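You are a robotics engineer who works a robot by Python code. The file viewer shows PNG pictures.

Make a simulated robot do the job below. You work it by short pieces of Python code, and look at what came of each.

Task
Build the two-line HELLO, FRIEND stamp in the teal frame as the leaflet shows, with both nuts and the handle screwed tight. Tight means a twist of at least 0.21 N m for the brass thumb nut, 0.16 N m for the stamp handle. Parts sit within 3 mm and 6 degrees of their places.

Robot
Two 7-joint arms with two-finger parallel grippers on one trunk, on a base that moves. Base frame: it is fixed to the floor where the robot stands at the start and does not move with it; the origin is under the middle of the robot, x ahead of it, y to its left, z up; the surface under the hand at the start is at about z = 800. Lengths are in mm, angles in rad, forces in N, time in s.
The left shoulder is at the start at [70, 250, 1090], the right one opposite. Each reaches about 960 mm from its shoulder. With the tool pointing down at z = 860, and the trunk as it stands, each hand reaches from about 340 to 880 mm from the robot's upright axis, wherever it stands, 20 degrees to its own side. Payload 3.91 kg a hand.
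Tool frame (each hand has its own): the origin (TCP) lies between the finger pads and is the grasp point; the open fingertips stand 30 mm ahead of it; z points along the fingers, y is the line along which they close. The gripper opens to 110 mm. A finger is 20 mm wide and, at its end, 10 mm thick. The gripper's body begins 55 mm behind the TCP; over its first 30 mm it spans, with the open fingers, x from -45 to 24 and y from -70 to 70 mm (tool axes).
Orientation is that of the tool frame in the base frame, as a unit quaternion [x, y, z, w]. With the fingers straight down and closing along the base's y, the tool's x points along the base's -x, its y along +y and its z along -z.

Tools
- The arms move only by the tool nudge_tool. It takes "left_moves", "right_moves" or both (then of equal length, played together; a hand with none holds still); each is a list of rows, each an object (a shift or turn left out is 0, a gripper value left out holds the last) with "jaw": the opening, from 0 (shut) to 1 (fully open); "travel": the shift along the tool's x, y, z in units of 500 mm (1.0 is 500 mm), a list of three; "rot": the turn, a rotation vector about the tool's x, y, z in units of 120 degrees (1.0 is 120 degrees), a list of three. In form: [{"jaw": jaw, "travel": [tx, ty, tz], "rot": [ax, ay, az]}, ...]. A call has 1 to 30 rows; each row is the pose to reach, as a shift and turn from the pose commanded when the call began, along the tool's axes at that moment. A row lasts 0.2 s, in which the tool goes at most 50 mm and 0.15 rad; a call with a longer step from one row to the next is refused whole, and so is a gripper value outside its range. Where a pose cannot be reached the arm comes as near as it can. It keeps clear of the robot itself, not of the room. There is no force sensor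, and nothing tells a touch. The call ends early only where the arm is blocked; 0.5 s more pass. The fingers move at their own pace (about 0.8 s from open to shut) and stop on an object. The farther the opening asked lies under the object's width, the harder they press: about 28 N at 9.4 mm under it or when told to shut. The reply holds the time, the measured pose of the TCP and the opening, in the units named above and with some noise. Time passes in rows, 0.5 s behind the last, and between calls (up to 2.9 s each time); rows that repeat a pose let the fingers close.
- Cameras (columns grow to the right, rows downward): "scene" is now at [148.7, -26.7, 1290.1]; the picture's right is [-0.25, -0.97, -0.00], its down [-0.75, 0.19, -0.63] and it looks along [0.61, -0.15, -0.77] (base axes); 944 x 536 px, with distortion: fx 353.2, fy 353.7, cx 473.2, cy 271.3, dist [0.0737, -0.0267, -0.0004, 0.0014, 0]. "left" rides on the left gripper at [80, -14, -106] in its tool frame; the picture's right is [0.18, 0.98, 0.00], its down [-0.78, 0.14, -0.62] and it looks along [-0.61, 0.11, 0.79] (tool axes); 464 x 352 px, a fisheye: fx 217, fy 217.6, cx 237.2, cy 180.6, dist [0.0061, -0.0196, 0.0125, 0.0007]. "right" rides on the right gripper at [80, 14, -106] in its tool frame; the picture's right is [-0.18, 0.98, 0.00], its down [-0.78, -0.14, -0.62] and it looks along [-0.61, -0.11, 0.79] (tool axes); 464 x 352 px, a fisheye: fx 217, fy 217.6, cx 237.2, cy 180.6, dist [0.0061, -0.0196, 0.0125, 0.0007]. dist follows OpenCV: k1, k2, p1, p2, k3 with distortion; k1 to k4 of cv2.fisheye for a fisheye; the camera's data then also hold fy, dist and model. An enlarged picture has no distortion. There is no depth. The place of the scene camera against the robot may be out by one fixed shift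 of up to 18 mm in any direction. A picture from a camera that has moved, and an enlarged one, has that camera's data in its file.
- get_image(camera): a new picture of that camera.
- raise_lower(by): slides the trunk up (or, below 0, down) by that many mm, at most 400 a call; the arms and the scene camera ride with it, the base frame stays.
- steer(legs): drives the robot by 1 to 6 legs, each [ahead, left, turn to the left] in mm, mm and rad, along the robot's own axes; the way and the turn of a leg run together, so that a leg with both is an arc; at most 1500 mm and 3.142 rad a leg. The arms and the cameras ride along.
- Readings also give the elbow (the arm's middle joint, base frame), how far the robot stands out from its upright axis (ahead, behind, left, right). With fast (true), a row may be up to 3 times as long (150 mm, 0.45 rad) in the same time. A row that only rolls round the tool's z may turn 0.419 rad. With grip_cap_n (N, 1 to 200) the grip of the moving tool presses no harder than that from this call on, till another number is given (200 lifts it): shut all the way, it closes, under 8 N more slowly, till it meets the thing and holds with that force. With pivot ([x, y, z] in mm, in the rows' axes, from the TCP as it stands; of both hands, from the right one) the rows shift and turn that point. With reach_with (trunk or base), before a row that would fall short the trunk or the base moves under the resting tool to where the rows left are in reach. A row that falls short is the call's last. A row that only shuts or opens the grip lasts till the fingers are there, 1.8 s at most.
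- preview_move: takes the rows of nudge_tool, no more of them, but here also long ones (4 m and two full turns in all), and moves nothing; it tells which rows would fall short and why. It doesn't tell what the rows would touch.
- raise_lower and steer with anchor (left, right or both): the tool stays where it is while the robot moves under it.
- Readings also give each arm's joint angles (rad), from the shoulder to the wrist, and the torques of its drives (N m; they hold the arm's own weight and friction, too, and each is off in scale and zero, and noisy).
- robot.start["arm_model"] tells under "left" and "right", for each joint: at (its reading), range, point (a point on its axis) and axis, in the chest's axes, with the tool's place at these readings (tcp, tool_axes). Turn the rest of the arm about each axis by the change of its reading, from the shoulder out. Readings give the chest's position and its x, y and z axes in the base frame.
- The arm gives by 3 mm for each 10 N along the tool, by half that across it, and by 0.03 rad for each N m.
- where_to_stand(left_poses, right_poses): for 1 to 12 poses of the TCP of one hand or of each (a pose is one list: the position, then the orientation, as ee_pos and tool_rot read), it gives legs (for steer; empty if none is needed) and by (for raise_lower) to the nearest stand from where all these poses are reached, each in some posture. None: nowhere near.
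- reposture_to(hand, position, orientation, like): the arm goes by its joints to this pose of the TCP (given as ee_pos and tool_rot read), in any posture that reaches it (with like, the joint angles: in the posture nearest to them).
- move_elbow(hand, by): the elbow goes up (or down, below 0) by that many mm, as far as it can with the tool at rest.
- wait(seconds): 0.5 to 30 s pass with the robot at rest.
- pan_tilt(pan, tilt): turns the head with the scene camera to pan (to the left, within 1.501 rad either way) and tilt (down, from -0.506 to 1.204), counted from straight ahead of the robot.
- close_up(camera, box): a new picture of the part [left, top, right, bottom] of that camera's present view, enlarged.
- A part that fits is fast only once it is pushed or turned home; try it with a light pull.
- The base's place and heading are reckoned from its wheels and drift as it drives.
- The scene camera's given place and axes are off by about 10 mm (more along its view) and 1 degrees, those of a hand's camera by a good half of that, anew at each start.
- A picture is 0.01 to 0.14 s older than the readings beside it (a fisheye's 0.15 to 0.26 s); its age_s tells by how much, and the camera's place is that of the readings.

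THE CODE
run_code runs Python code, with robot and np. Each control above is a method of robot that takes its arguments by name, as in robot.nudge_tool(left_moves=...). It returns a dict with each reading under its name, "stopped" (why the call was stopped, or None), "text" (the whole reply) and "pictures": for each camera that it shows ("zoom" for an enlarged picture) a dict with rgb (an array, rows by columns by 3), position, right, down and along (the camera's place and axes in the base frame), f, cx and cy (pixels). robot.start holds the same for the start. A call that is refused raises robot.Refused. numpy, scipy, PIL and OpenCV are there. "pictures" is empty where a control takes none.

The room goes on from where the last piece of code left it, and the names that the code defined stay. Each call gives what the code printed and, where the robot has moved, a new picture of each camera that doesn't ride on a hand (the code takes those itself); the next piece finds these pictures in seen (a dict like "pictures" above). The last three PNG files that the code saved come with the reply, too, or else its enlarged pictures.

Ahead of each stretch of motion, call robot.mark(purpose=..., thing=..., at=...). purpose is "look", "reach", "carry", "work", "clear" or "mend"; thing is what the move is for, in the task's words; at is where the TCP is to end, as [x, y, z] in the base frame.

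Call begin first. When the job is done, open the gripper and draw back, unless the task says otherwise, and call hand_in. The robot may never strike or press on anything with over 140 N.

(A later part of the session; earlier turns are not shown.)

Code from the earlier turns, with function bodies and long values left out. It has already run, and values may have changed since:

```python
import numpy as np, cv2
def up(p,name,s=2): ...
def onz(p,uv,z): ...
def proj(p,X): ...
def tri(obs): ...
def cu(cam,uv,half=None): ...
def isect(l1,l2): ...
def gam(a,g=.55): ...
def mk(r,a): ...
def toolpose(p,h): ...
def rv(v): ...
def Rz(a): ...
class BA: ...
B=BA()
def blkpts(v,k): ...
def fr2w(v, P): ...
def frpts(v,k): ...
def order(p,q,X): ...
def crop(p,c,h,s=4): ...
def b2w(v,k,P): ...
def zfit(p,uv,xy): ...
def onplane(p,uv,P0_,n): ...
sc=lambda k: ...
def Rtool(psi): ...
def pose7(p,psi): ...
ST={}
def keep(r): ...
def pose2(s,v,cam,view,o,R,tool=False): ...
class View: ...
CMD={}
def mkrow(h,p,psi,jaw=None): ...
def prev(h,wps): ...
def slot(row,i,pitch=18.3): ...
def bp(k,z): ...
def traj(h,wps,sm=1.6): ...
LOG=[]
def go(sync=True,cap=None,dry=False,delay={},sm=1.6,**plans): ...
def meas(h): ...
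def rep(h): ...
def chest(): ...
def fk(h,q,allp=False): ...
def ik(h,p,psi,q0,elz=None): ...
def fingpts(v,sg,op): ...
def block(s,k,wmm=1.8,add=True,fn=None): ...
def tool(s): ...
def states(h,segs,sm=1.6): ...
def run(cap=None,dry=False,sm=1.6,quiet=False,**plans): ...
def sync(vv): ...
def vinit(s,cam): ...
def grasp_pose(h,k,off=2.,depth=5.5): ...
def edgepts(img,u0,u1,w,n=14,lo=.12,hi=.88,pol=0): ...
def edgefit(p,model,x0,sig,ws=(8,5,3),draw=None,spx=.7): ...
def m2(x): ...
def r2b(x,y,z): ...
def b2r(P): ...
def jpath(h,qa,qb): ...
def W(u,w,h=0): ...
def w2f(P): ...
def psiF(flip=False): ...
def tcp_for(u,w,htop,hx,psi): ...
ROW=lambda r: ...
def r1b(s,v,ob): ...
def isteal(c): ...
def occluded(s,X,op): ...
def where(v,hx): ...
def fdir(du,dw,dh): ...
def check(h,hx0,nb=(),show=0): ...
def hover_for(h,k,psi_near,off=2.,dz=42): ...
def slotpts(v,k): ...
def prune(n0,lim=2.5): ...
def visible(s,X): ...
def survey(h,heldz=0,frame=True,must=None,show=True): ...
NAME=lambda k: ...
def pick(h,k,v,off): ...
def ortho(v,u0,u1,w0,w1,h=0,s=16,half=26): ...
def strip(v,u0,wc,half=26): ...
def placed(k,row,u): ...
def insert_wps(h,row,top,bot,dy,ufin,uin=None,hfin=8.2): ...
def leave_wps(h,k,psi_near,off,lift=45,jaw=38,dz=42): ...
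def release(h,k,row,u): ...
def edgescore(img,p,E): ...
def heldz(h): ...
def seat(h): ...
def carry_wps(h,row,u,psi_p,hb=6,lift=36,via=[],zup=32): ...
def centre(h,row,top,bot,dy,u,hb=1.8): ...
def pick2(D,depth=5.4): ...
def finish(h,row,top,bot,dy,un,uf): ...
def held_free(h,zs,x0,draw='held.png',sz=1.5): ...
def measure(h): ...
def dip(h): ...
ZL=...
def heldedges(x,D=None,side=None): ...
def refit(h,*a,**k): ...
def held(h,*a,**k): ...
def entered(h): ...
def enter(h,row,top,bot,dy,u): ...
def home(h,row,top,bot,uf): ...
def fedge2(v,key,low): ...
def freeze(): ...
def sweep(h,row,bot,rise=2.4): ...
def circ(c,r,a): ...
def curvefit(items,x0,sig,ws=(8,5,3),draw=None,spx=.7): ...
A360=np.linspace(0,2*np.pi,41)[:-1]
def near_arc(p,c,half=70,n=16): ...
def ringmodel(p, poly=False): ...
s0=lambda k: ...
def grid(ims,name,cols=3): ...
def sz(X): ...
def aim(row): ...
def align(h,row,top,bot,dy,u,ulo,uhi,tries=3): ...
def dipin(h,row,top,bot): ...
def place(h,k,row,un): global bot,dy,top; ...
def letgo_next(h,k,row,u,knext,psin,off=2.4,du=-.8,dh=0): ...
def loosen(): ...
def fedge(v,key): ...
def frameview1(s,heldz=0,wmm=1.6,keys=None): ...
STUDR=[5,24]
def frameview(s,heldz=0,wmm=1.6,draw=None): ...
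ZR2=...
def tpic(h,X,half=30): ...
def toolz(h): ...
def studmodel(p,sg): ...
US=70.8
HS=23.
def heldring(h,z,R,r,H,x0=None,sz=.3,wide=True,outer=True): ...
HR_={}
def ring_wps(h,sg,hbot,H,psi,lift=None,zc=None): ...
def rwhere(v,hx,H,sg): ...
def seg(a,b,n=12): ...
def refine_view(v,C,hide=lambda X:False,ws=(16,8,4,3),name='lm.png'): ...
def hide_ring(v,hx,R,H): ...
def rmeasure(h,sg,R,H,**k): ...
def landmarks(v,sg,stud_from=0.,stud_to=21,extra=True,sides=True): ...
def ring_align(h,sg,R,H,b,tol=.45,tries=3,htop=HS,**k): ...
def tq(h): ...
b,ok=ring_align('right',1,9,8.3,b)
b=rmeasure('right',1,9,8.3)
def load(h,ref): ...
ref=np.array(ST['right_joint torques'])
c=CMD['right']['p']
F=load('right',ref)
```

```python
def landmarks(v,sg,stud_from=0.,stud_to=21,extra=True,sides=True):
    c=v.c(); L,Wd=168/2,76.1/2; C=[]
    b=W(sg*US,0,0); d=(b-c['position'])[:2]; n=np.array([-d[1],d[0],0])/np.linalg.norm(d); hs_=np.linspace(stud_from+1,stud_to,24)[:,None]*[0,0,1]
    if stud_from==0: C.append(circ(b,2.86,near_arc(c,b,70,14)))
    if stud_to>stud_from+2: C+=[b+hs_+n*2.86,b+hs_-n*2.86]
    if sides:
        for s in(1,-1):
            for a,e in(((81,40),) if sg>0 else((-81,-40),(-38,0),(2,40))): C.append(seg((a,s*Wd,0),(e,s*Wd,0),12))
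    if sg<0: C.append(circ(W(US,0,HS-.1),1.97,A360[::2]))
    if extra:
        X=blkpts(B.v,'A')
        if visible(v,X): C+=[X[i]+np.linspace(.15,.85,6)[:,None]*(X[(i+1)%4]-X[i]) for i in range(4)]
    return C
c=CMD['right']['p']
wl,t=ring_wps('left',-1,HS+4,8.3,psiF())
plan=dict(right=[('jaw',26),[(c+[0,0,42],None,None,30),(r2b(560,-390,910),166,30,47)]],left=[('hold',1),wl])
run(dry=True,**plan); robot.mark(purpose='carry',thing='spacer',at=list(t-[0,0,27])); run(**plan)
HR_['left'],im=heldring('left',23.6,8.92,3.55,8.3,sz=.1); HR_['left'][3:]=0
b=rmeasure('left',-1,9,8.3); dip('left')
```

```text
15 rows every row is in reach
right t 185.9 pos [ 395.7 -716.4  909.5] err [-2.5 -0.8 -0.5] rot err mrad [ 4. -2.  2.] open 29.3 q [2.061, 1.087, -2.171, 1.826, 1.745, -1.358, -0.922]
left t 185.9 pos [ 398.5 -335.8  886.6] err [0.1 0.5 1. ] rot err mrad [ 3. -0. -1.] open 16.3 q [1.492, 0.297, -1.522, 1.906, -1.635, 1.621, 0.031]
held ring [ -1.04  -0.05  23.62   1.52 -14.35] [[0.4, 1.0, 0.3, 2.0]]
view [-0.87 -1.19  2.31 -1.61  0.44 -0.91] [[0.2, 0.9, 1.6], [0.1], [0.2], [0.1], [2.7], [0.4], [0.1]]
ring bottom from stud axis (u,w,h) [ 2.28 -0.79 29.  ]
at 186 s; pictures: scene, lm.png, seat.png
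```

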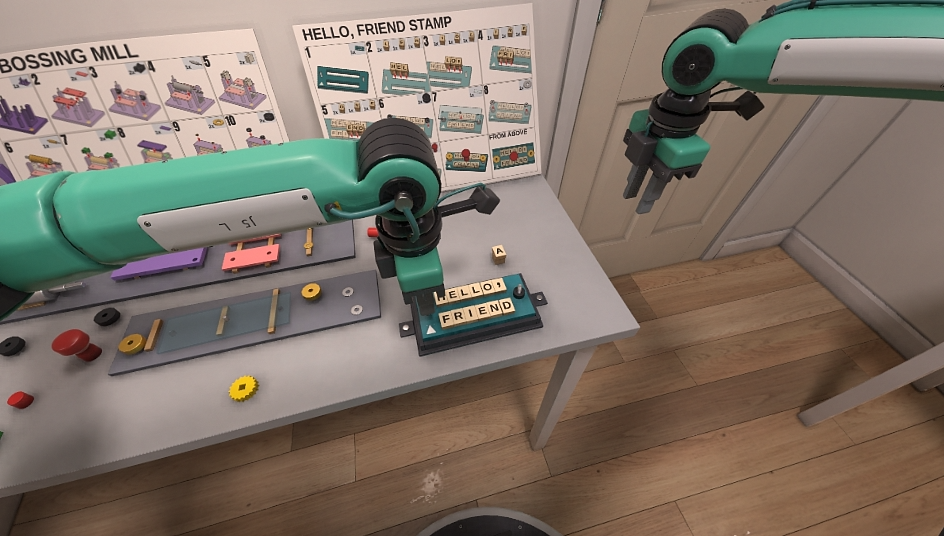

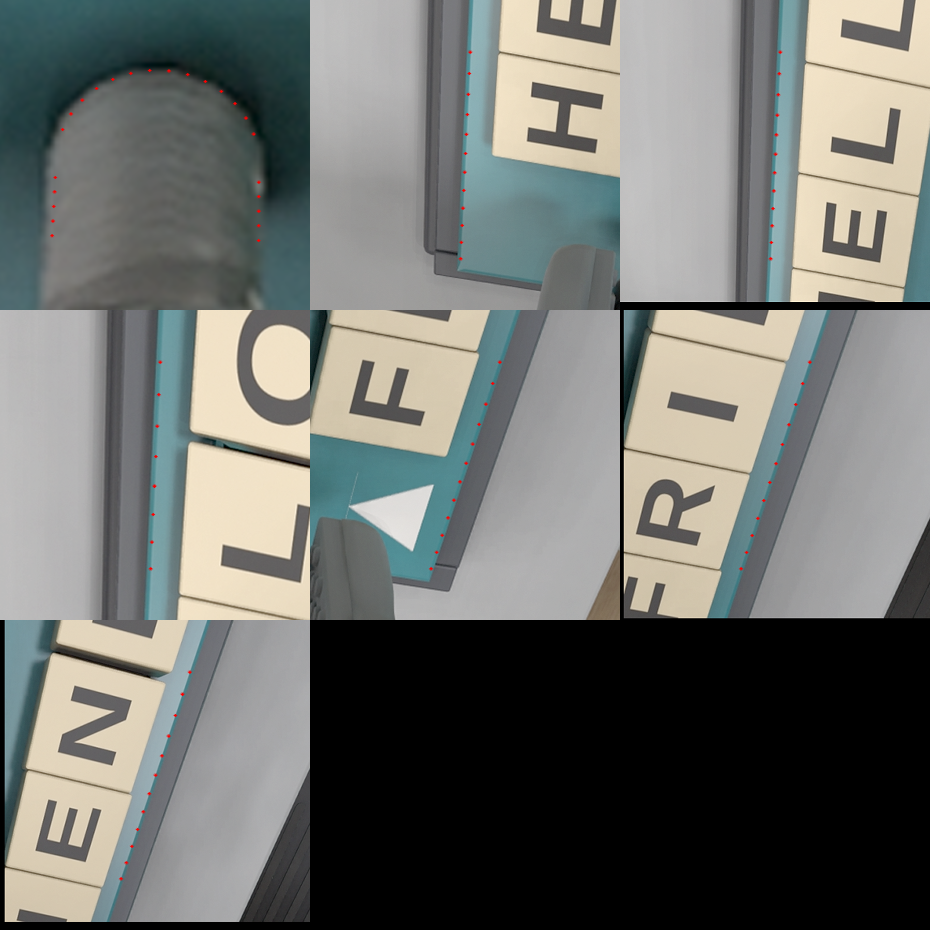

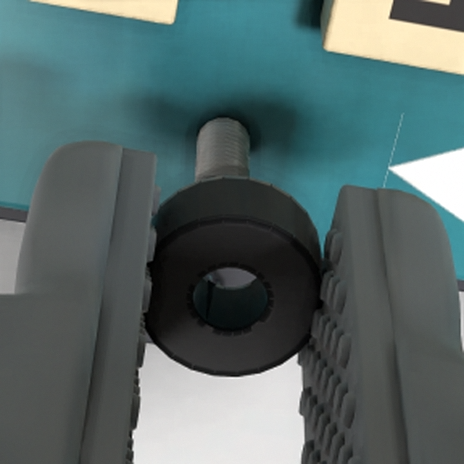

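```python
def isteal(c): return (c[...,1]-c[...,0]>0.1*c[...,1])&(c[...,2]-c[...,0]>0.1*c[...,2])&(c[...,1]>35)
B.pr['fout']=(np.array([168,76.1]),np.array([.05,.03]))
def blob(v,X,r,w=(10,5,3),arc=None):
    "centre of a circle of known radius, as a pixel"
    p=v.zoom(X); pc=v.c(p); A=A360 if arc is None else near_arc(pc,X,arc,14)
    x,res,ims=curvefit([(pc,lambda x:[circ([x[0],x[1],X[2]],r,A)])],X[:2],[2,2],w); return p,proj(pc,np.r_[x,X[2]]),res[0][0],ims[0]
def fview(h,sg,base=True,hide=None,keys=None):
    loosen(); v=View(h); v.heldz=0; keys=keys or [(2,'t'),(2,'b')]; n0=len(B.obs); ims=[]
    for wmm in(3.6,1.3):
        del B.obs[n0:]; frameview1(v,0,wmm,keys); ims=[]
        if base:
            X=W(sg*US,0,0); p,uv,e,im=blob(v,X,2.9,(16,8,4) if wmm>2 else (5,3),70); ims.append(im)
            if e<.8: B.see(h,v.id,p,[uv],lambda v_:fr2w(v_,[sg*US,0,0]),.3,'base')
        X=blkpts(B.v,'A')
        if visible(v,X): v.block('A',3 if wmm>2 else 1.2)
        B.solve(False)
    print('view',B.v[v.id].round(1),' '.join('%s:%.1f(%d)'%(o['tag'],np.sqrt((B.r1(B.v,o)**2).sum(1).mean()),len(o['n'])) for o in B.obs[n0:]),'sd z',B.sd[v.id][2].round(2))
    return v
STUDR[:]=[10,10]
def rmeasure(h,sg,R,H,**k):
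    v=fview(h,sg,**k); return rwhere(v,HR_[h],H,sg)
b=rmeasure('left',-1,9,8.3)
c=CMD['left']['p']; run(left=[[(c+fdir(-b[0],-b[1],HS+1.4-b[2]),None,None,3)]],sm=1.0); b=rmeasure('left',-1,9,8.3)
```

```text
view [-0.8 -0.1 -0.2 -0.5  0.6 -0.4] 2t:0.1(7) 2t:0.2(7) 2t:0.1(7) 2b:0.1(7) 2b:0.0(7) 2b:0.1(7) 2b:0.1(3) base:0.0(1) sd z 0.13
ring bottom from stud axis (u,w,h) [ 1.17 -0.98 26.49]
left t 186.7 pos [ 400.6 -336.2  882.7] err [ 1.  -0.8 -0.8] rot err mrad [ 4.  1. -1.] open 16.3 q [1.489, 0.298, -1.524, 1.904, -1.639, 1.618, 0.026]
view [-1.8  0.8  1.   0.3  1.   1.8] 2t:0.1(7) 2t:0.1(6) 2t:0.1(6) 2t:0.2(1) 2b:0.1(7) 2b:0.0(7) 2b:0.1(7) 2b:0.2(3) base:0.0(1) sd z 0.13
ring bottom from stud axis (u,w,h) [-1.11  0.06 24.69]
at 187 s; pictures: scene, 1176_zoom.png, 1177_zoom.png, 1178_zoom.png
```

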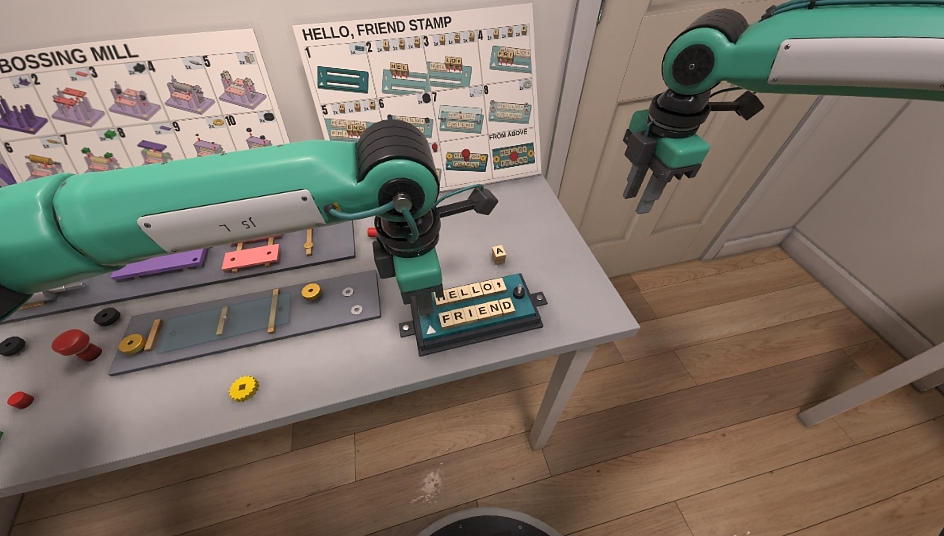

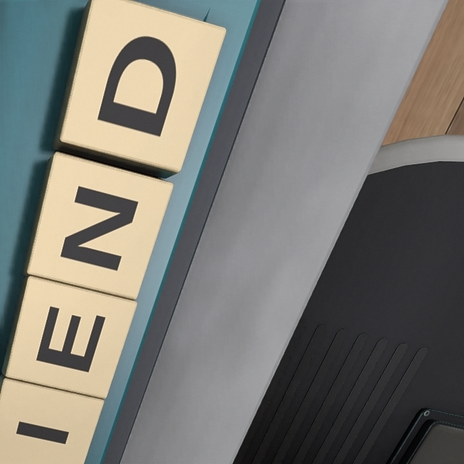

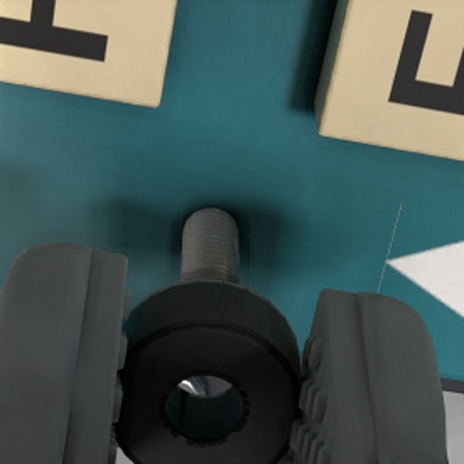

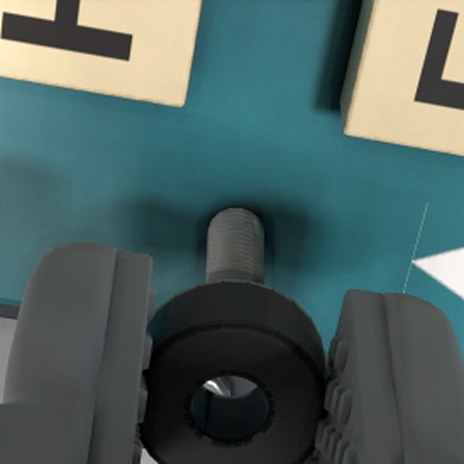

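```python
ref=np.array(ST['left_joint torques']); c=CMD['left']['p']; d=fdir(1.3,0,0)
run(left=[[(c+d+[0,0,-.5],None,None,1.5),(c+d+[0,0,-6.5],None,None,2.5)]],sm=1.0); F=load('left',ref); print(F); b=rmeasure('left',-1,9,8.3)
if F[2]<4 and b[2]<20:
    run(left=[[(CMD['left']['p']+fdir(-b[0]*.5,-b[1]*.5,.2-b[2]),None,None,6)]],sm=1.0); print(load('left',ref))
dip('left')
```

```text
left t 188.0 pos [ 399.3 -336.7  875.7] err [ 0.  -0.  -1.3] rot err mrad [ 3. -0. -1.] open 16.3 q [1.478, 0.297, -1.532, 1.904, -1.651, 1.611, 0.03]
[ 0.5 -1.6 -1.1]
view [ 0.4  0.4  2.6 -0.1  0.6  1.3] 2t:0.1(7) 2t:0.2(6) 2t:0.0(6) 2t:0.0(1) 2b:0.3(7) 2b:0.2(6) 2b:0.2(8) 2b:0.2(3) base:0.2(1) sd z 0.12
ring bottom from stud axis (u,w,h) [ 0.    0.45 17.61]
left t 189.3 pos [ 400.1 -337.3  858.3] err [ 1.  -0.7 -1.3] rot err mrad [ 4.  1. -1.] open 16.3 q [1.456, 0.297, -1.555, 1.901, -1.682, 1.592, 0.028]
[ 0.3 -1.2 -0.8]
at 189 s; pictures: scene, seat.png
```

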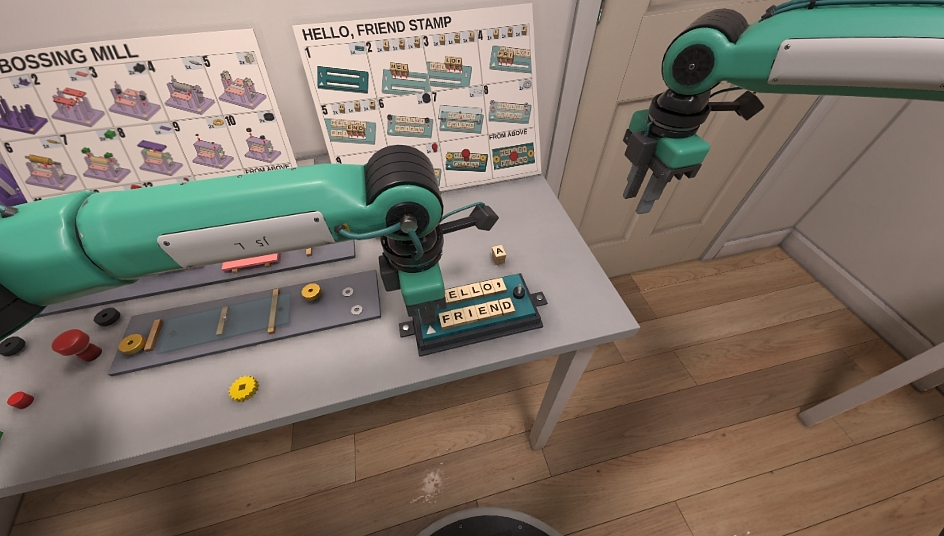

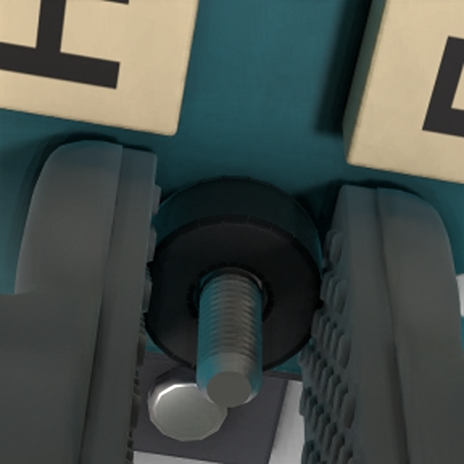

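```python
grid([gam(ZL['plate']['rgb'],.8),gam(ZR2['plate']['rgb'],.8),gam(ZL['pstud']['rgb'],.8),gam(ZL['hole']['rgb'],.8)],'z.png',2)
p=s0('s_plateL')
print('corners',onz(p,[(303,196),(902,176),(920,341),(284,362)],817))
print('holes',onz(p,[(341,276),(864,259)],817),'stick',onz(p,[(557,192),(582,191),(574,330),(546,331)],813))
```

```text
corners [[ 586.167   -2.716  817.   ]
 [ 549.212 -166.095  817.   ]
 [ 492.766 -153.346  817.   ]
 [ 529.814    9.487  817.   ]]
holes [[ 554.756   -9.01   817.   ]
 [ 523.277 -147.187  817.   ]] stick [[572.385 -71.967 813.   ]
 [570.893 -78.845 813.   ]
 [523.26  -66.543 813.   ]
 [524.893 -59.248 813.   ]]
at 189 s; pictures: z.png
```

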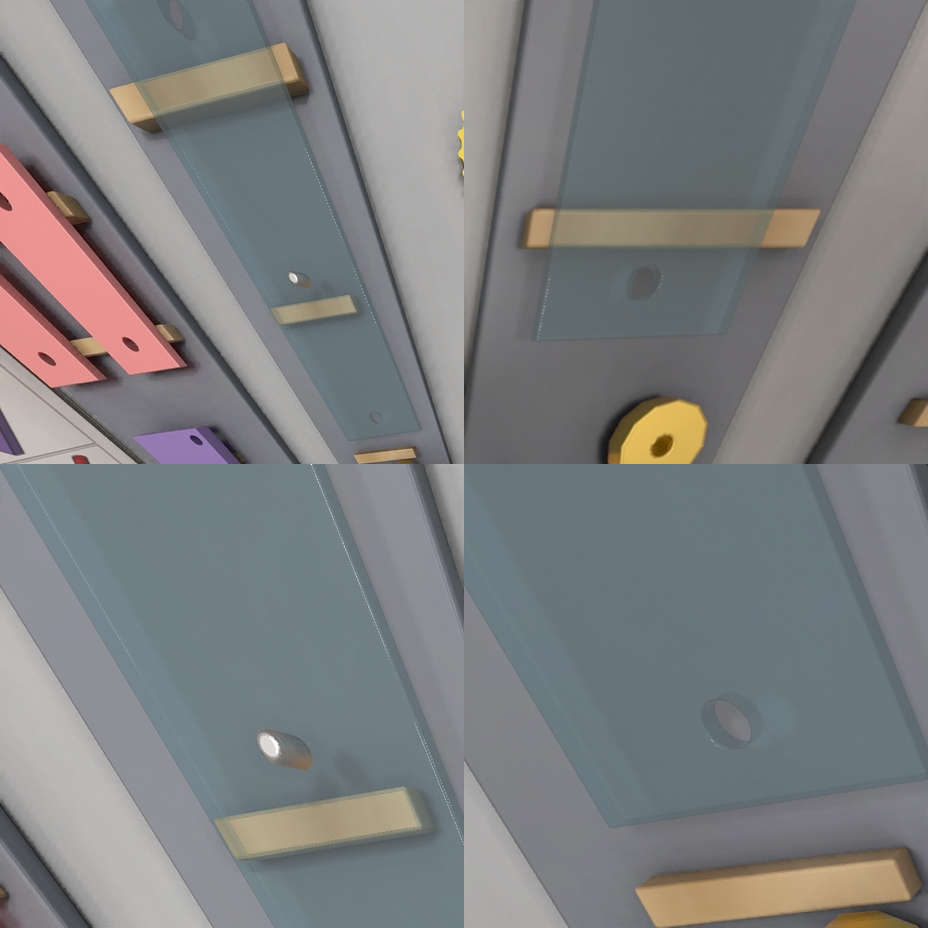

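```python
p=s0('s_plateL')
for a,b_ in (((557,192),(216,356)),((574,330),(421,365)),((582,191),(216,356)),((574,330),(408,324)),((546,331),(421,365)),((557,192),(238,396))): print(a,b_,tri([(p,a),(ZL['pstud'],b_)]))
print('stud top',tri([(p,(601,244)),(ZL['pstud'],(269,282))]))
def platemodel(p,inview=True,parts='eh'):
    def full(x):
        cx,cy,z,a,L,Wd,T,r=x; R=Rz(np.radians(a)); f=lambda P:np.c_[P[:,1],-P[:,0],P[:,2]]@R.T+[cx,cy,z]; C=[]
        cam=p['_cf']
        for ax,s in((0,1),(0,-1),(1,1),(1,-1)):
            half=[L/2,Wd/2]; h=-T if s*cam[ax]>half[ax] else 0; n=10 if ax==0 else 24; t=np.linspace(-.92,.92,n)*half[1-ax]; P=np.zeros((n,3)); P[:,ax]=s*half[ax]; P[:,1-ax]=t; P[:,2]=h; C.append(f(P))
        for s in(1,-1): C.append(f(circ([s*US,0,0],r,A360[::2])))
        return C
    return full
x0=np.array([539.5,-78.2,817,-12.7,168,58,4,3.7])
def prep(p,x0):
    q=(p['position']-x0[:3])@Rz(np.radians(x0[3])); p['_cf']=np.array([-q[1],q[0]]); m=platemodel(p); Hh,Ww=p['rgb'].shape[:2]
    ok=[((proj(p,P)>12)&(proj(p,P)<[Ww-12,Hh-12])).all(1) for P in m(x0)]
    return p,(lambda x:[P[k] for P,k in zip(m(x),ok) if k.sum()>3])
items=[prep(q,x0) for q in(p,s0('s_plateR'),ZR2['hole'],ZL['hole'],ZL['pstud'])]
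xp,res,ims=curvefit(items,x0,[2,2,2,1,1,1,1,.5],(12,6,4,3),460); print(xp,res); grid(ims,'z.png',3)
```

```text
(557, 192) (216, 356) (array([552.152, -70.003, 837.492]), [1.0, 1.0])
(574, 330) (421, 365) (array([536.468, -66.233, 793.541]), [2.4, 2.4])
(582, 191) (216, 356) (array([570.953, -78.862, 812.968]), [0.0, 0.0])
(574, 330) (408, 324) (array([522.957, -66.402, 813.241]), [0.1, 0.1])
(546, 331) (421, 365) (array([526.059, -59.57 , 811.766]), [0.3, 0.3])
(557, 192) (238, 396) (array([574.764, -72.285, 810.448]), [0.1, 0.1])
stud top (array([538.873, -78.234, 827.122]), [0.0, 0.0])
[538.98  -78.106 818.14  -12.612 167.76   57.897   4.331   3.759] [[0.5, 0.7, 0.2, 0.2, 0.2, 0.4], [0.5, 0.2, 0.5, 0.2, 0.3], [1.0, 1.4, 0.5, 1.9], [0.2, 0.2, 0.2, 0.4], [0.3, 0.4]]
at 189 s; pictures: z.png
```

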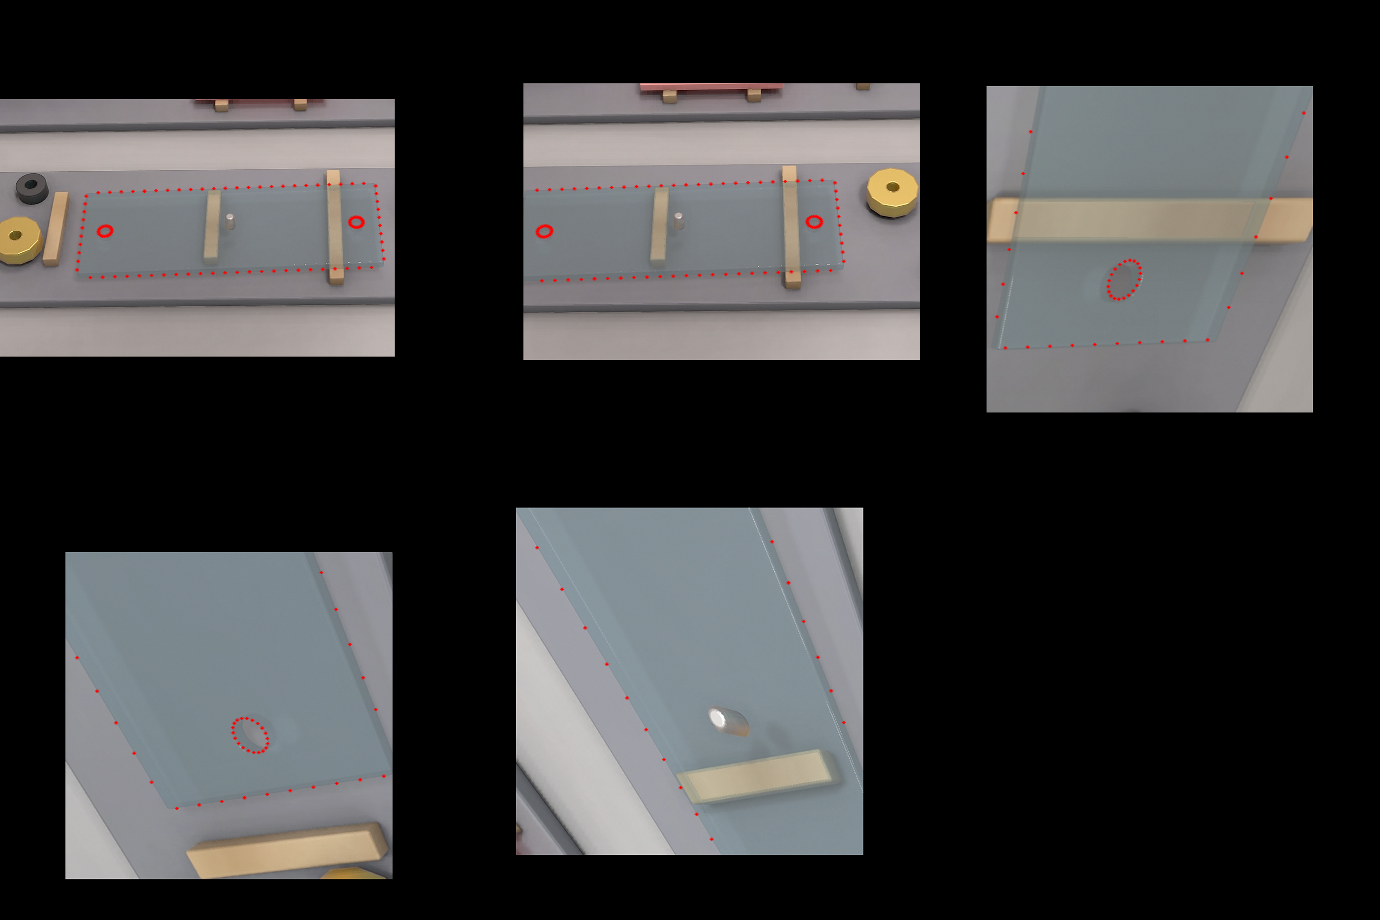

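```python
c=CMD['left']['p']; psi=180+xp[3]; g=np.array([xp[0],xp[1],813.6+30])+Rtool(psi)[:,0]*4
robot.mark(purpose='reach',thing='clear plate',at=list(g))
run(left=[('jaw',26),[(c+[0,0,40],None,None,30),(g+[0,0,55],psi,74,47),(g+[0,0,36],psi,74,20)]])
vl=View('left'); vl.heldz=0; up(vl.p,'hl.png')
def ppics(v,x,half=42):
    R=Rz(np.radians(x[3])); f=lambda u,w:np.array([w,-u,0])@R.T+x[:3]
    return [v.c(cu(v.cam,proj(v.c(),f(u,w)),half)) for u,w in((70,0),(70,25),(70,-25),(30,25),(30,-25))]
def prep2(v,p,x0):
    q=(p['position']-x0[:3])@Rz(np.radians(x0[3])); p['_cf']=np.array([-q[1],q[0]]); m0=platemodel(p); Hh,Ww=p['rgb'].shape[:2]
    def m(x): return m0(x)+[circ([x[0],x[1],x[2]+9.1],1.97,A360[::2])]
    ok=[((proj(p,P)>12)&(proj(p,P)<[Ww-12,Hh-12])).all(1)&np.array([not occluded(v,X,ST[v.cam+'_opening']) for X in P]) for P in m(x0)]
    return p,(lambda x:[P[k] for P,k in zip(m(x),ok) if k.sum()>3])
xp[6]=4.7
xq,res,ims=curvefit([prep2(vl,q,xp) for q in ppics(vl,xp)],xp,[2,2,1,.5,.2,.1,.1,.1],(20,10,5,3),310); print(xq,res); grid(ims,'z.png',3)
```

```text
left t 192.7 pos [538.9 -81.3 877.5] err [ 0.8  0.7 -2.1] rot err mrad [ 2.  1. -1.] open 74.1 q [1.463, 0.934, -1.489, 1.941, -1.634, 1.588, -0.545]
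[538.439 -79.159 817.98  -12.695 167.928  58.005   4.7     3.805] [[0.0, 0.3, 0.1, 0.2], [0.2, 0.2, 0.3], [0.1, 0.1, 0.3], [0.1, 0.3], [0.1, 0.5]]
at 193 s; pictures: scene, hl.png, z.png
```

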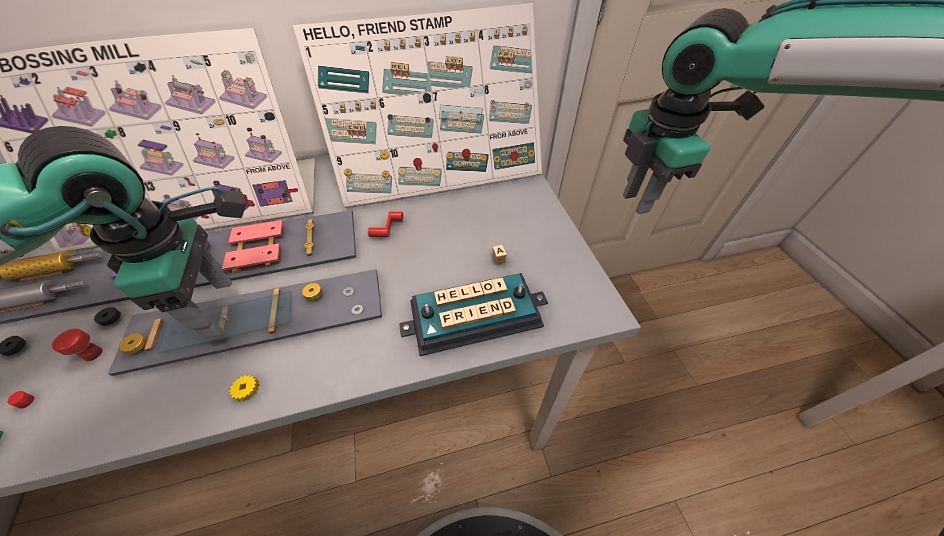

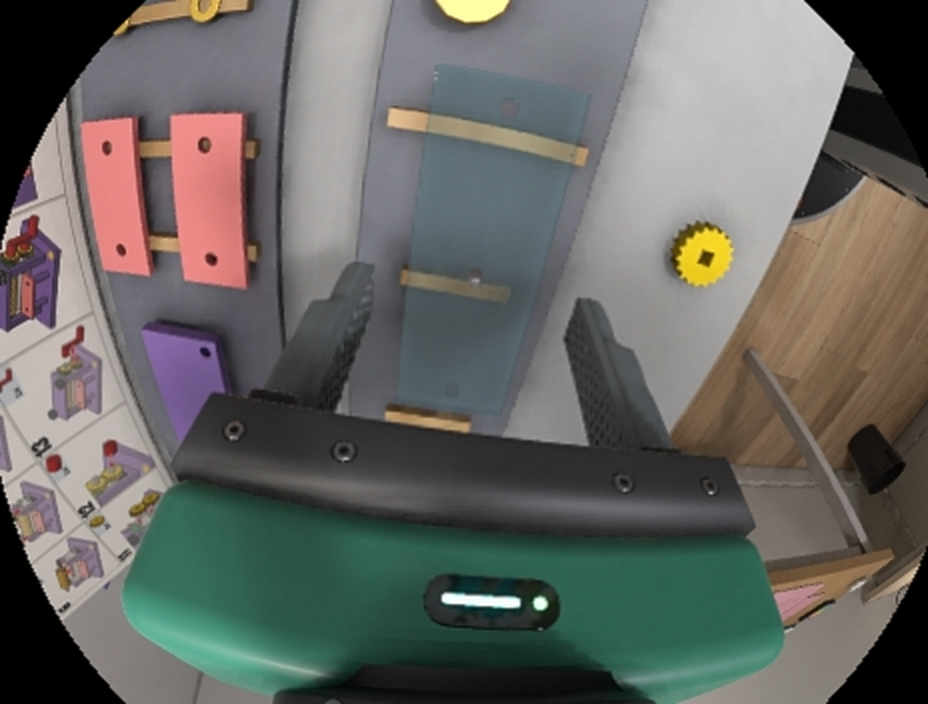

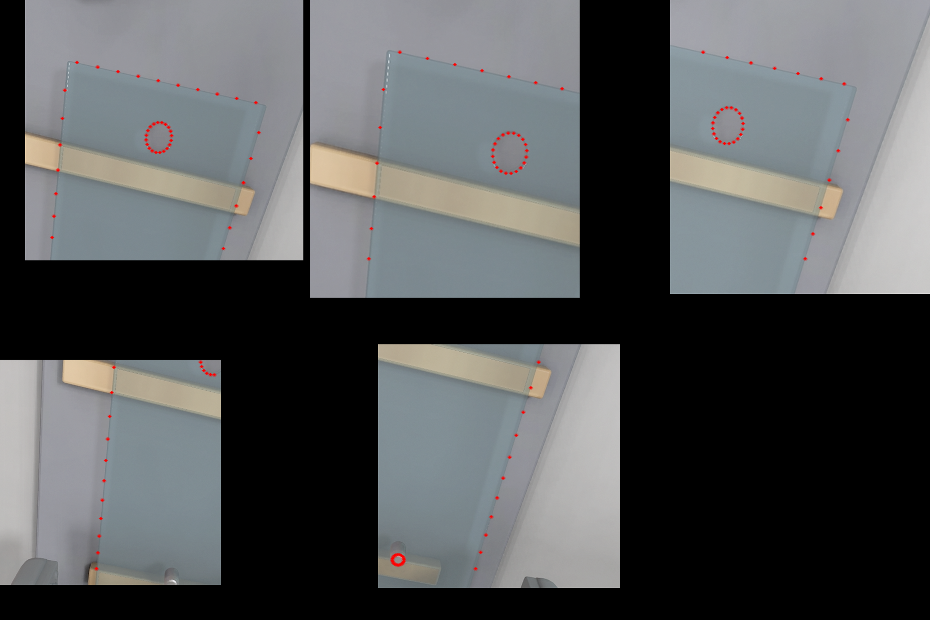

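```python
sync(vl); psi=180+xq[3]; g=np.array([xq[0],xq[1],xq[2]-4.6+30])+Rtool(psi)[:,0]*4
robot.mark(purpose='reach',thing='clear plate',at=list(g))
run(left=[[(g+[0,0,12],psi,68,22),(g,psi,68,9)],('hold',1),('jaw',0)])
def heldplate(h,x0,ws=(14,7,4,3),sz=1.,name='z.png'):
    "top-face centre (x,y,z) and turn (rx,ry,rz mrad) in the tool frame"
    op=ST[h+'_opening']
    def m(x):
        T=lambda P:P@rv(x[3:]/1000).T+x[:3]; t=np.linspace(17,80,22); s=np.linspace(-26,26,14); C=[]
        for sg in(1,-1): C+=[T(np.c_[t[:11],t[:11]*0+sg*29,t[:11]*0]),T(np.c_[t[11:],t[11:]*0+sg*29,t[11:]*0])]
        C+=[T(np.c_[s*0+84,s,s*0]),T(circ([US,0,0],3.8,A360[::2])),T(circ([0,0,-9.1],1.97,A360[::2]))]
        return C
    C=m(np.array(x0,float)); items=[(tpic(h,P.mean(0),40 if i<5 else 28),(lambda x,i=i:[m(x)[i]])) for i,P in enumerate(C)]
    x,res,ims=curvefit(items,x0,[2,1,sz,15,15,15],ws,230); print('plate in hand',x.round(2),res); grid(ims,name,4); return x
HP=heldplate('left',[-4,0,toolz('left')-xq[2],0,0,0]); up(robot.get_image(camera='left')['pictures']['left'],'hl.png')
```

```text
sync left [ 0.5   0.27 -2.2 ] -0.08 tilt [-3.2 -2.4]
left t 194.7 pos [537.7 -82.9 844.1] err [0.1 0.2 0.7] rot err mrad [2. 1. 1.] open 56.9 q [1.412, 0.925, -1.525, 1.934, -1.689, 1.527, -0.541]
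plate in hand [-4.   -0.02 26.11  4.66  8.32 -1.61] [[0.1], [0.2], [0.5], [0.2], [1.3], [1.2], [1.1]]
at 195 s; pictures: scene, z.png, hl.png
```

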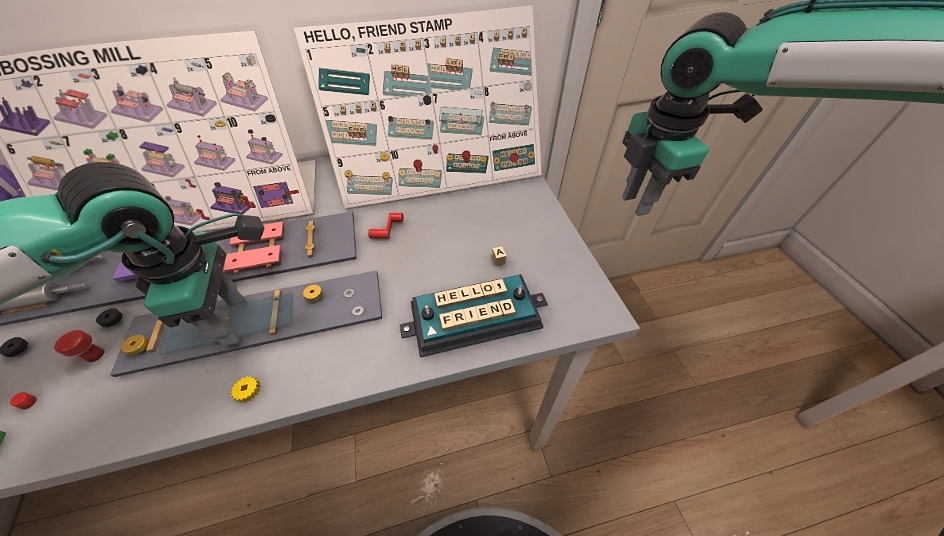

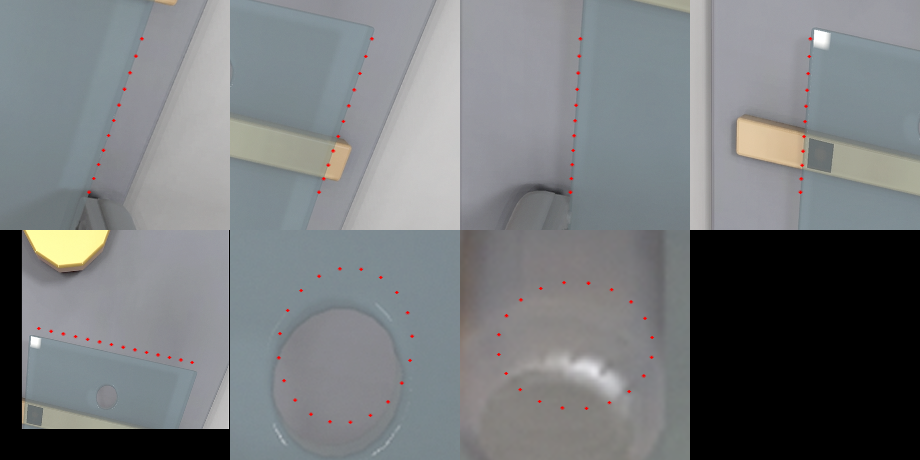

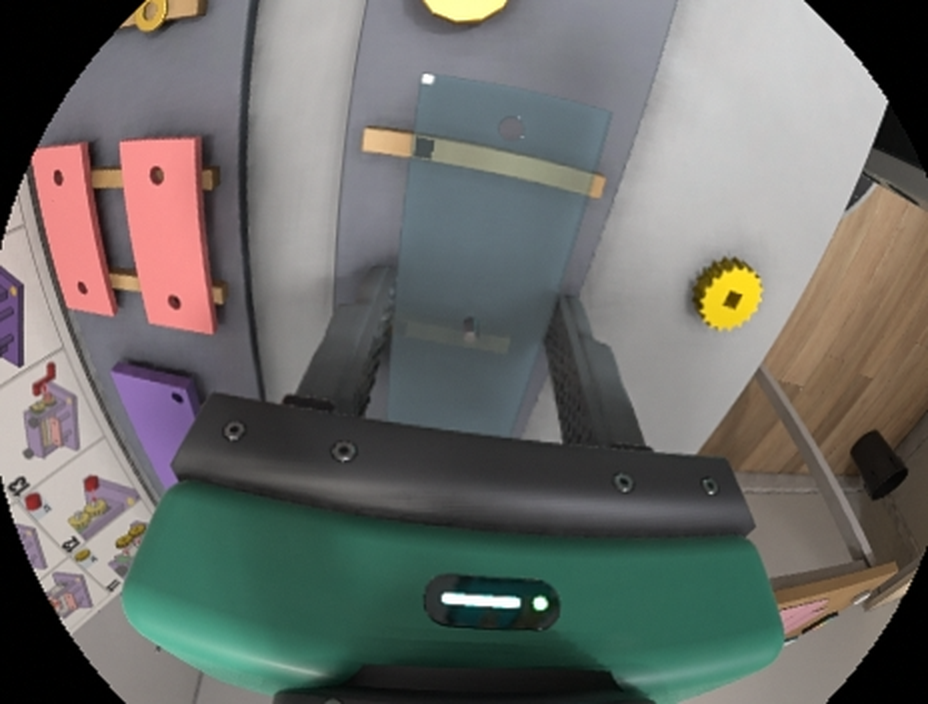

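```python
HP=heldplate('left',[-6.2,0,26.1,0,0,0],(8,5,3))
psi=psiF()+np.degrees(HP[5]/1000); t=tcp_for(0,0,HS+6+4.8,HP,psi); c=CMD['left']['p']; zc=t[2]+16
robot.mark(purpose='carry',thing='clear plate',at=list(t-[0,0,21]))
run(left=[[([c[0],c[1],c[2]+12],None,None,8),([c[0],c[1],zc-15],None,None,25),([*(c[:2]+.15*(t[:2]-c[:2])),zc],None,None,35),([t[0],t[1],zc],psi,None,40),(t,psi,None,10)]])
HP=heldplate('left',HP,(12,6,4,3)); up(robot.get_image(camera='left')['pictures']['left'],'hl.png')
```

```text
plate in hand [-5.99 -0.13 25.13 10.97 -6.01  1.17] [[0.3], [0.0], [0.4], [0.1], [0.3], [0.4], [0.9]]
left t 198.2 pos [ 380.1 -411.9  886.6] err [ 0.3 -2.2  1. ] rot err mrad [ 4. -2.  1.] open 56.9 q [1.501, 0.103, -1.534, 1.745, -1.637, 1.613, 0.066]
plate in hand [ -5.97  -0.34  25.22  41.32 -35.53   2.02] [[0.7], [1.0], [0.9], [0.2], [0.7], [1.5], [1.2]]
at 198 s; pictures: scene, z.png, hl.png
```

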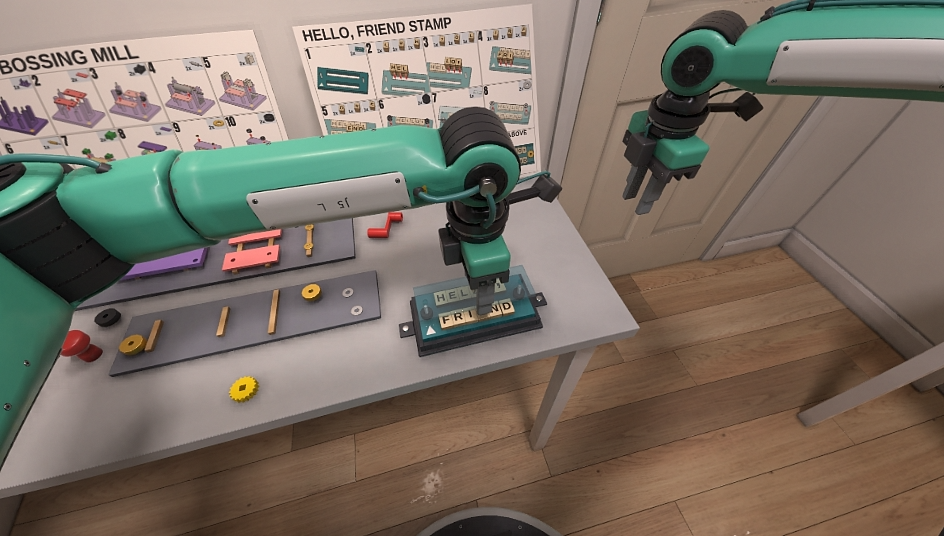

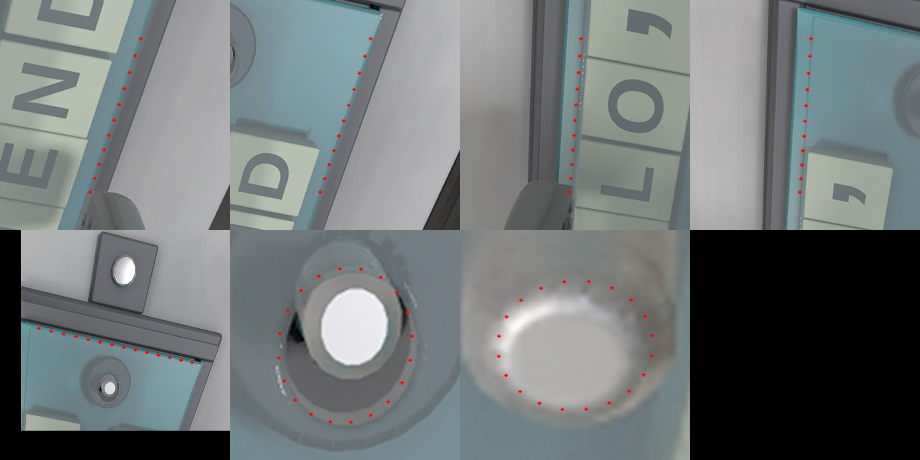

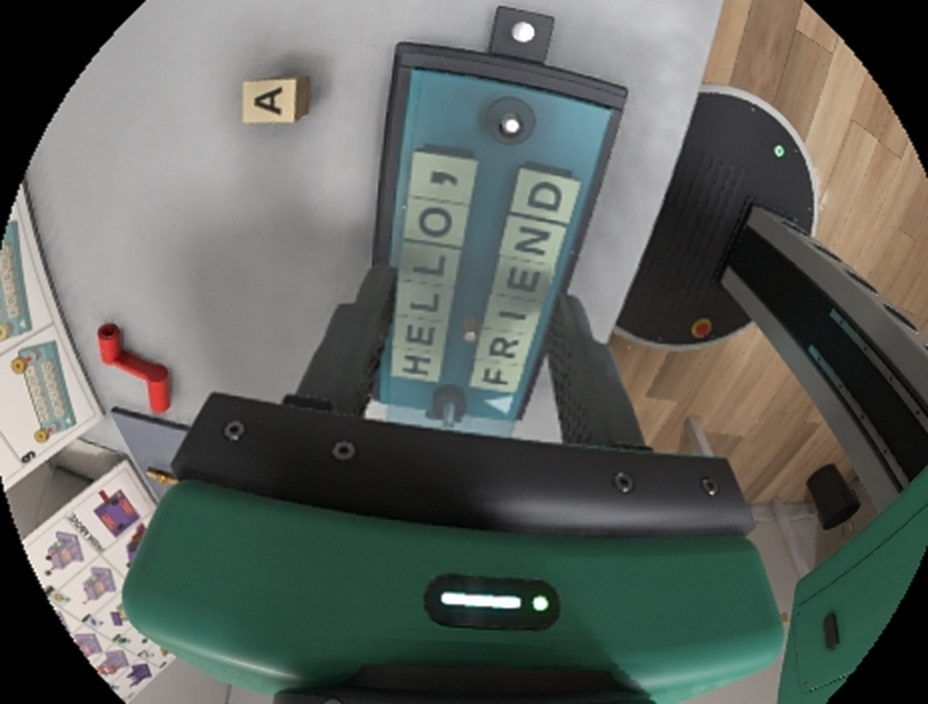

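```python
HP=np.array([-5.99,-0.13,25.5,3,-2,1.2])
def pview():
    loosen(); v=View('left'); v.heldz=0; n0=len(B.obs)
    for ws in((20,10,5),(5,3)):
        del B.obs[n0:]
        X=W(US,0,HS); p,uv,e,im=blob(v,X,1.97,ws); B.see('left',v.id,p,[uv],lambda v_:fr2w(v_,[US,0,HS]),.3,'top')
        v.block('A',3 if ws[0]>6 else 1.2); frameview1(v,0,3 if ws[0]>6 else 1.3,[(2,'t')]); B.solve(False)
    print('view',B.v[v.id].round(1),' '.join('%s:%.1f(%d)'%(o['tag'],np.sqrt((B.r1(B.v,o)**2).sum(1).mean()),len(o['n'])) for o in B.obs[n0:]),e,'sd',B.sd[v.id].round(2))
    t,R=v.tool(); Rp=R@rv(HP[3:]/1000); H=[w2f(t+R@HP[:3]+Rp@[s*US,0,4.8])-[s*US,0,0] for s in(1,-1)]; print('holes from studs: right',H[0].round(2),'left',H[1].round(2))
    return v,H,(t+R@HP[:3],Rp)
def sview():
    vs=View('scene'); vs.heldz=0; n0=len(B.obs); vs.block('A',3)
    for k in('F','R','N','D'):
        pass
    frameview1(vs,0,2,[(2,'l'),(2,'r')]); B.solve(False); return vs
v,H,(pc,Rp)=pview(); vs=sview(); ims=[]
for s in(-1,1):
    p=vs.c(vs.zoom(W(s*US,0,25))); im=gam(p['rgb'],.8).copy()
    for P,col in((circ([s*US,0,0],3.8,A360)@Rp.T+pc,(255,0,0)),(np.array([[s*84,y,0] for y in np.linspace(-29,29,15)])@Rp.T+pc,(255,0,0)),(np.array([[s*x,-29,0] for x in np.linspace(40,84,10)])@Rp.T+pc,(255,0,0)),(circ(W(s*US,0,HS),2,A360[::4]),(255,255,0))):
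        for a in proj(p,P): cv2.circle(im,tuple((a*16).astype(int)),14,col,-1,cv2.LINE_AA,4)
    ims.append(cv2.resize(im[120:420,320:620],None,fx=2,fy=2,interpolation=cv2.INTER_CUBIC))
grid(ims,'z.png',2)
```

```text
view [ 0.8 -0.1  1.3 -1.3 -1.2  1.7] top:0.1(1) lA:0.4(4) 2t:0.2(7) 2t:0.4(7) 0.1 sd [0.11 0.09 0.32 1.89 1.88 1.13]
holes from studs: right [ 0.07  0.93 29.44] left [ 0.07  0.75 29.87]
odd shape A 2.38
at 198 s; pictures: z.png
```

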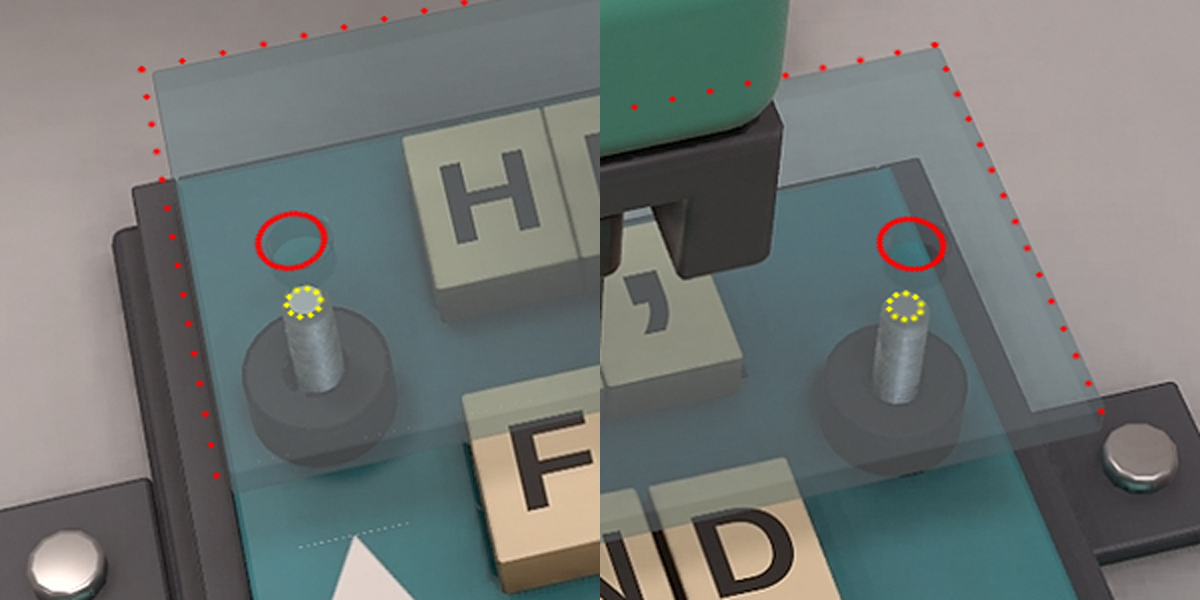

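```python
def sview():
    vs=View('scene'); vs.heldz=0; n0=len(B.obs)
    for ws in((10,5),(4,3)):
        del B.obs[n0:]
        for s in(1,-1):
            p,uv,e,im=blob(vs,W(s*US,0,HS),1.97,ws)
            if e<.7: B.see('scene',vs.id,p,[uv],lambda v_,s=s:fr2w(v_,[s*US,0,HS]),.2,'top')
        frameview1(vs,0,1.5,[(2,'l'),(2,'r')]); B.solve(False)
    print('scene',B.v[vs.id].round(1),' '.join('%s:%.1f(%d)'%(o['tag'],np.sqrt((B.r1(B.v,o)**2).sum(1).mean()),len(o['n'])) for o in B.obs[n0:])); return vs
def platefit(v,vs,x0,ws=(10,6,4,3)):
    # x: u,w,h of the top-face centre, turns about u,w,h axes (mrad)
    T=lambda x,P:fr2w(B.v,P@rv(x[3:]/1000).T+x[:3]); ln=lambda a,b,n=12:np.linspace(a,b,n)
    I=[]
    I.append((vs.c(vs.zoom(W(-65,0,x0[2]))),lambda x:[T(x,ln([-84,-25,0],[-84,27,0])),T(x,ln([-82,29,0],[-35,29,0])),T(x,ln([-82,-29,-4.8],[-50,-29,-4.8]))]))
    I.append((vs.c(vs.zoom(W(65,0,x0[2]))),lambda x:[T(x,ln([84,-25,0],[84,27,0])),T(x,ln([82,29,0],[66,29,0],6)),T(x,ln([82,-29,-4.8],[55,-29,-4.8]))]))
    I.append((v.c(v.zoom(T(x0,np.array([[0,0,9.]])))),lambda x:[T(x,circ([0,0,9.1],1.97,A360[::2]))]))
    I.append((v.c(v.zoom(T(x0,np.array([[US,0,0.]])))),lambda x:[T(x,circ([US,0,0],3.8,np.radians(np.linspace(150,300,12))))]))
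    I.append((v.c(v.zoom(T(x0,np.array([[65,29,0.]])),minh=36)),lambda x:[T(x,ln([58,29,0],[82,29,0]))]))
    I.append((v.c(v.zoom(T(x0,np.array([[65,-29,0.]])),minh=36)),lambda x:[T(x,ln([58,-29,0],[82,-29,0]))]))
    x,res,ims=curvefit(I,x0,[1.5,1.5,1.5,10,12,6],ws,460); grid(ims,'z.png',3)
    H=[(np.array([s*US,0,-4.8])@rv(x[3:]/1000).T+x[:3])-[s*US,0,0] for s in(1,-1)]; print(x.round(2),res,'\nholes from studs: right',H[0].round(2),'left',H[1].round(2)); return x,H
vs=sview(); xf,H=platefit(v,vs,np.array([.8,.9,34.,0,0,1.]))
```

```text
scene [-0.2  0.4  0.2 -0.4  0.6  0.8] top:0.3(1) top:0.1(1) 2r:0.2(15)
[  0.91   1.17  33.47 -10.02   3.5    3.96] [[1.7, 0.1, 0.3], [0.2, 0.2, 0.2], [1.3], [1.8], [2.5], [0.5]] 
holes from studs: right [ 0.89  1.4  28.43] left [ 0.89  0.85 28.92]
at 198 s; pictures: z.png
```

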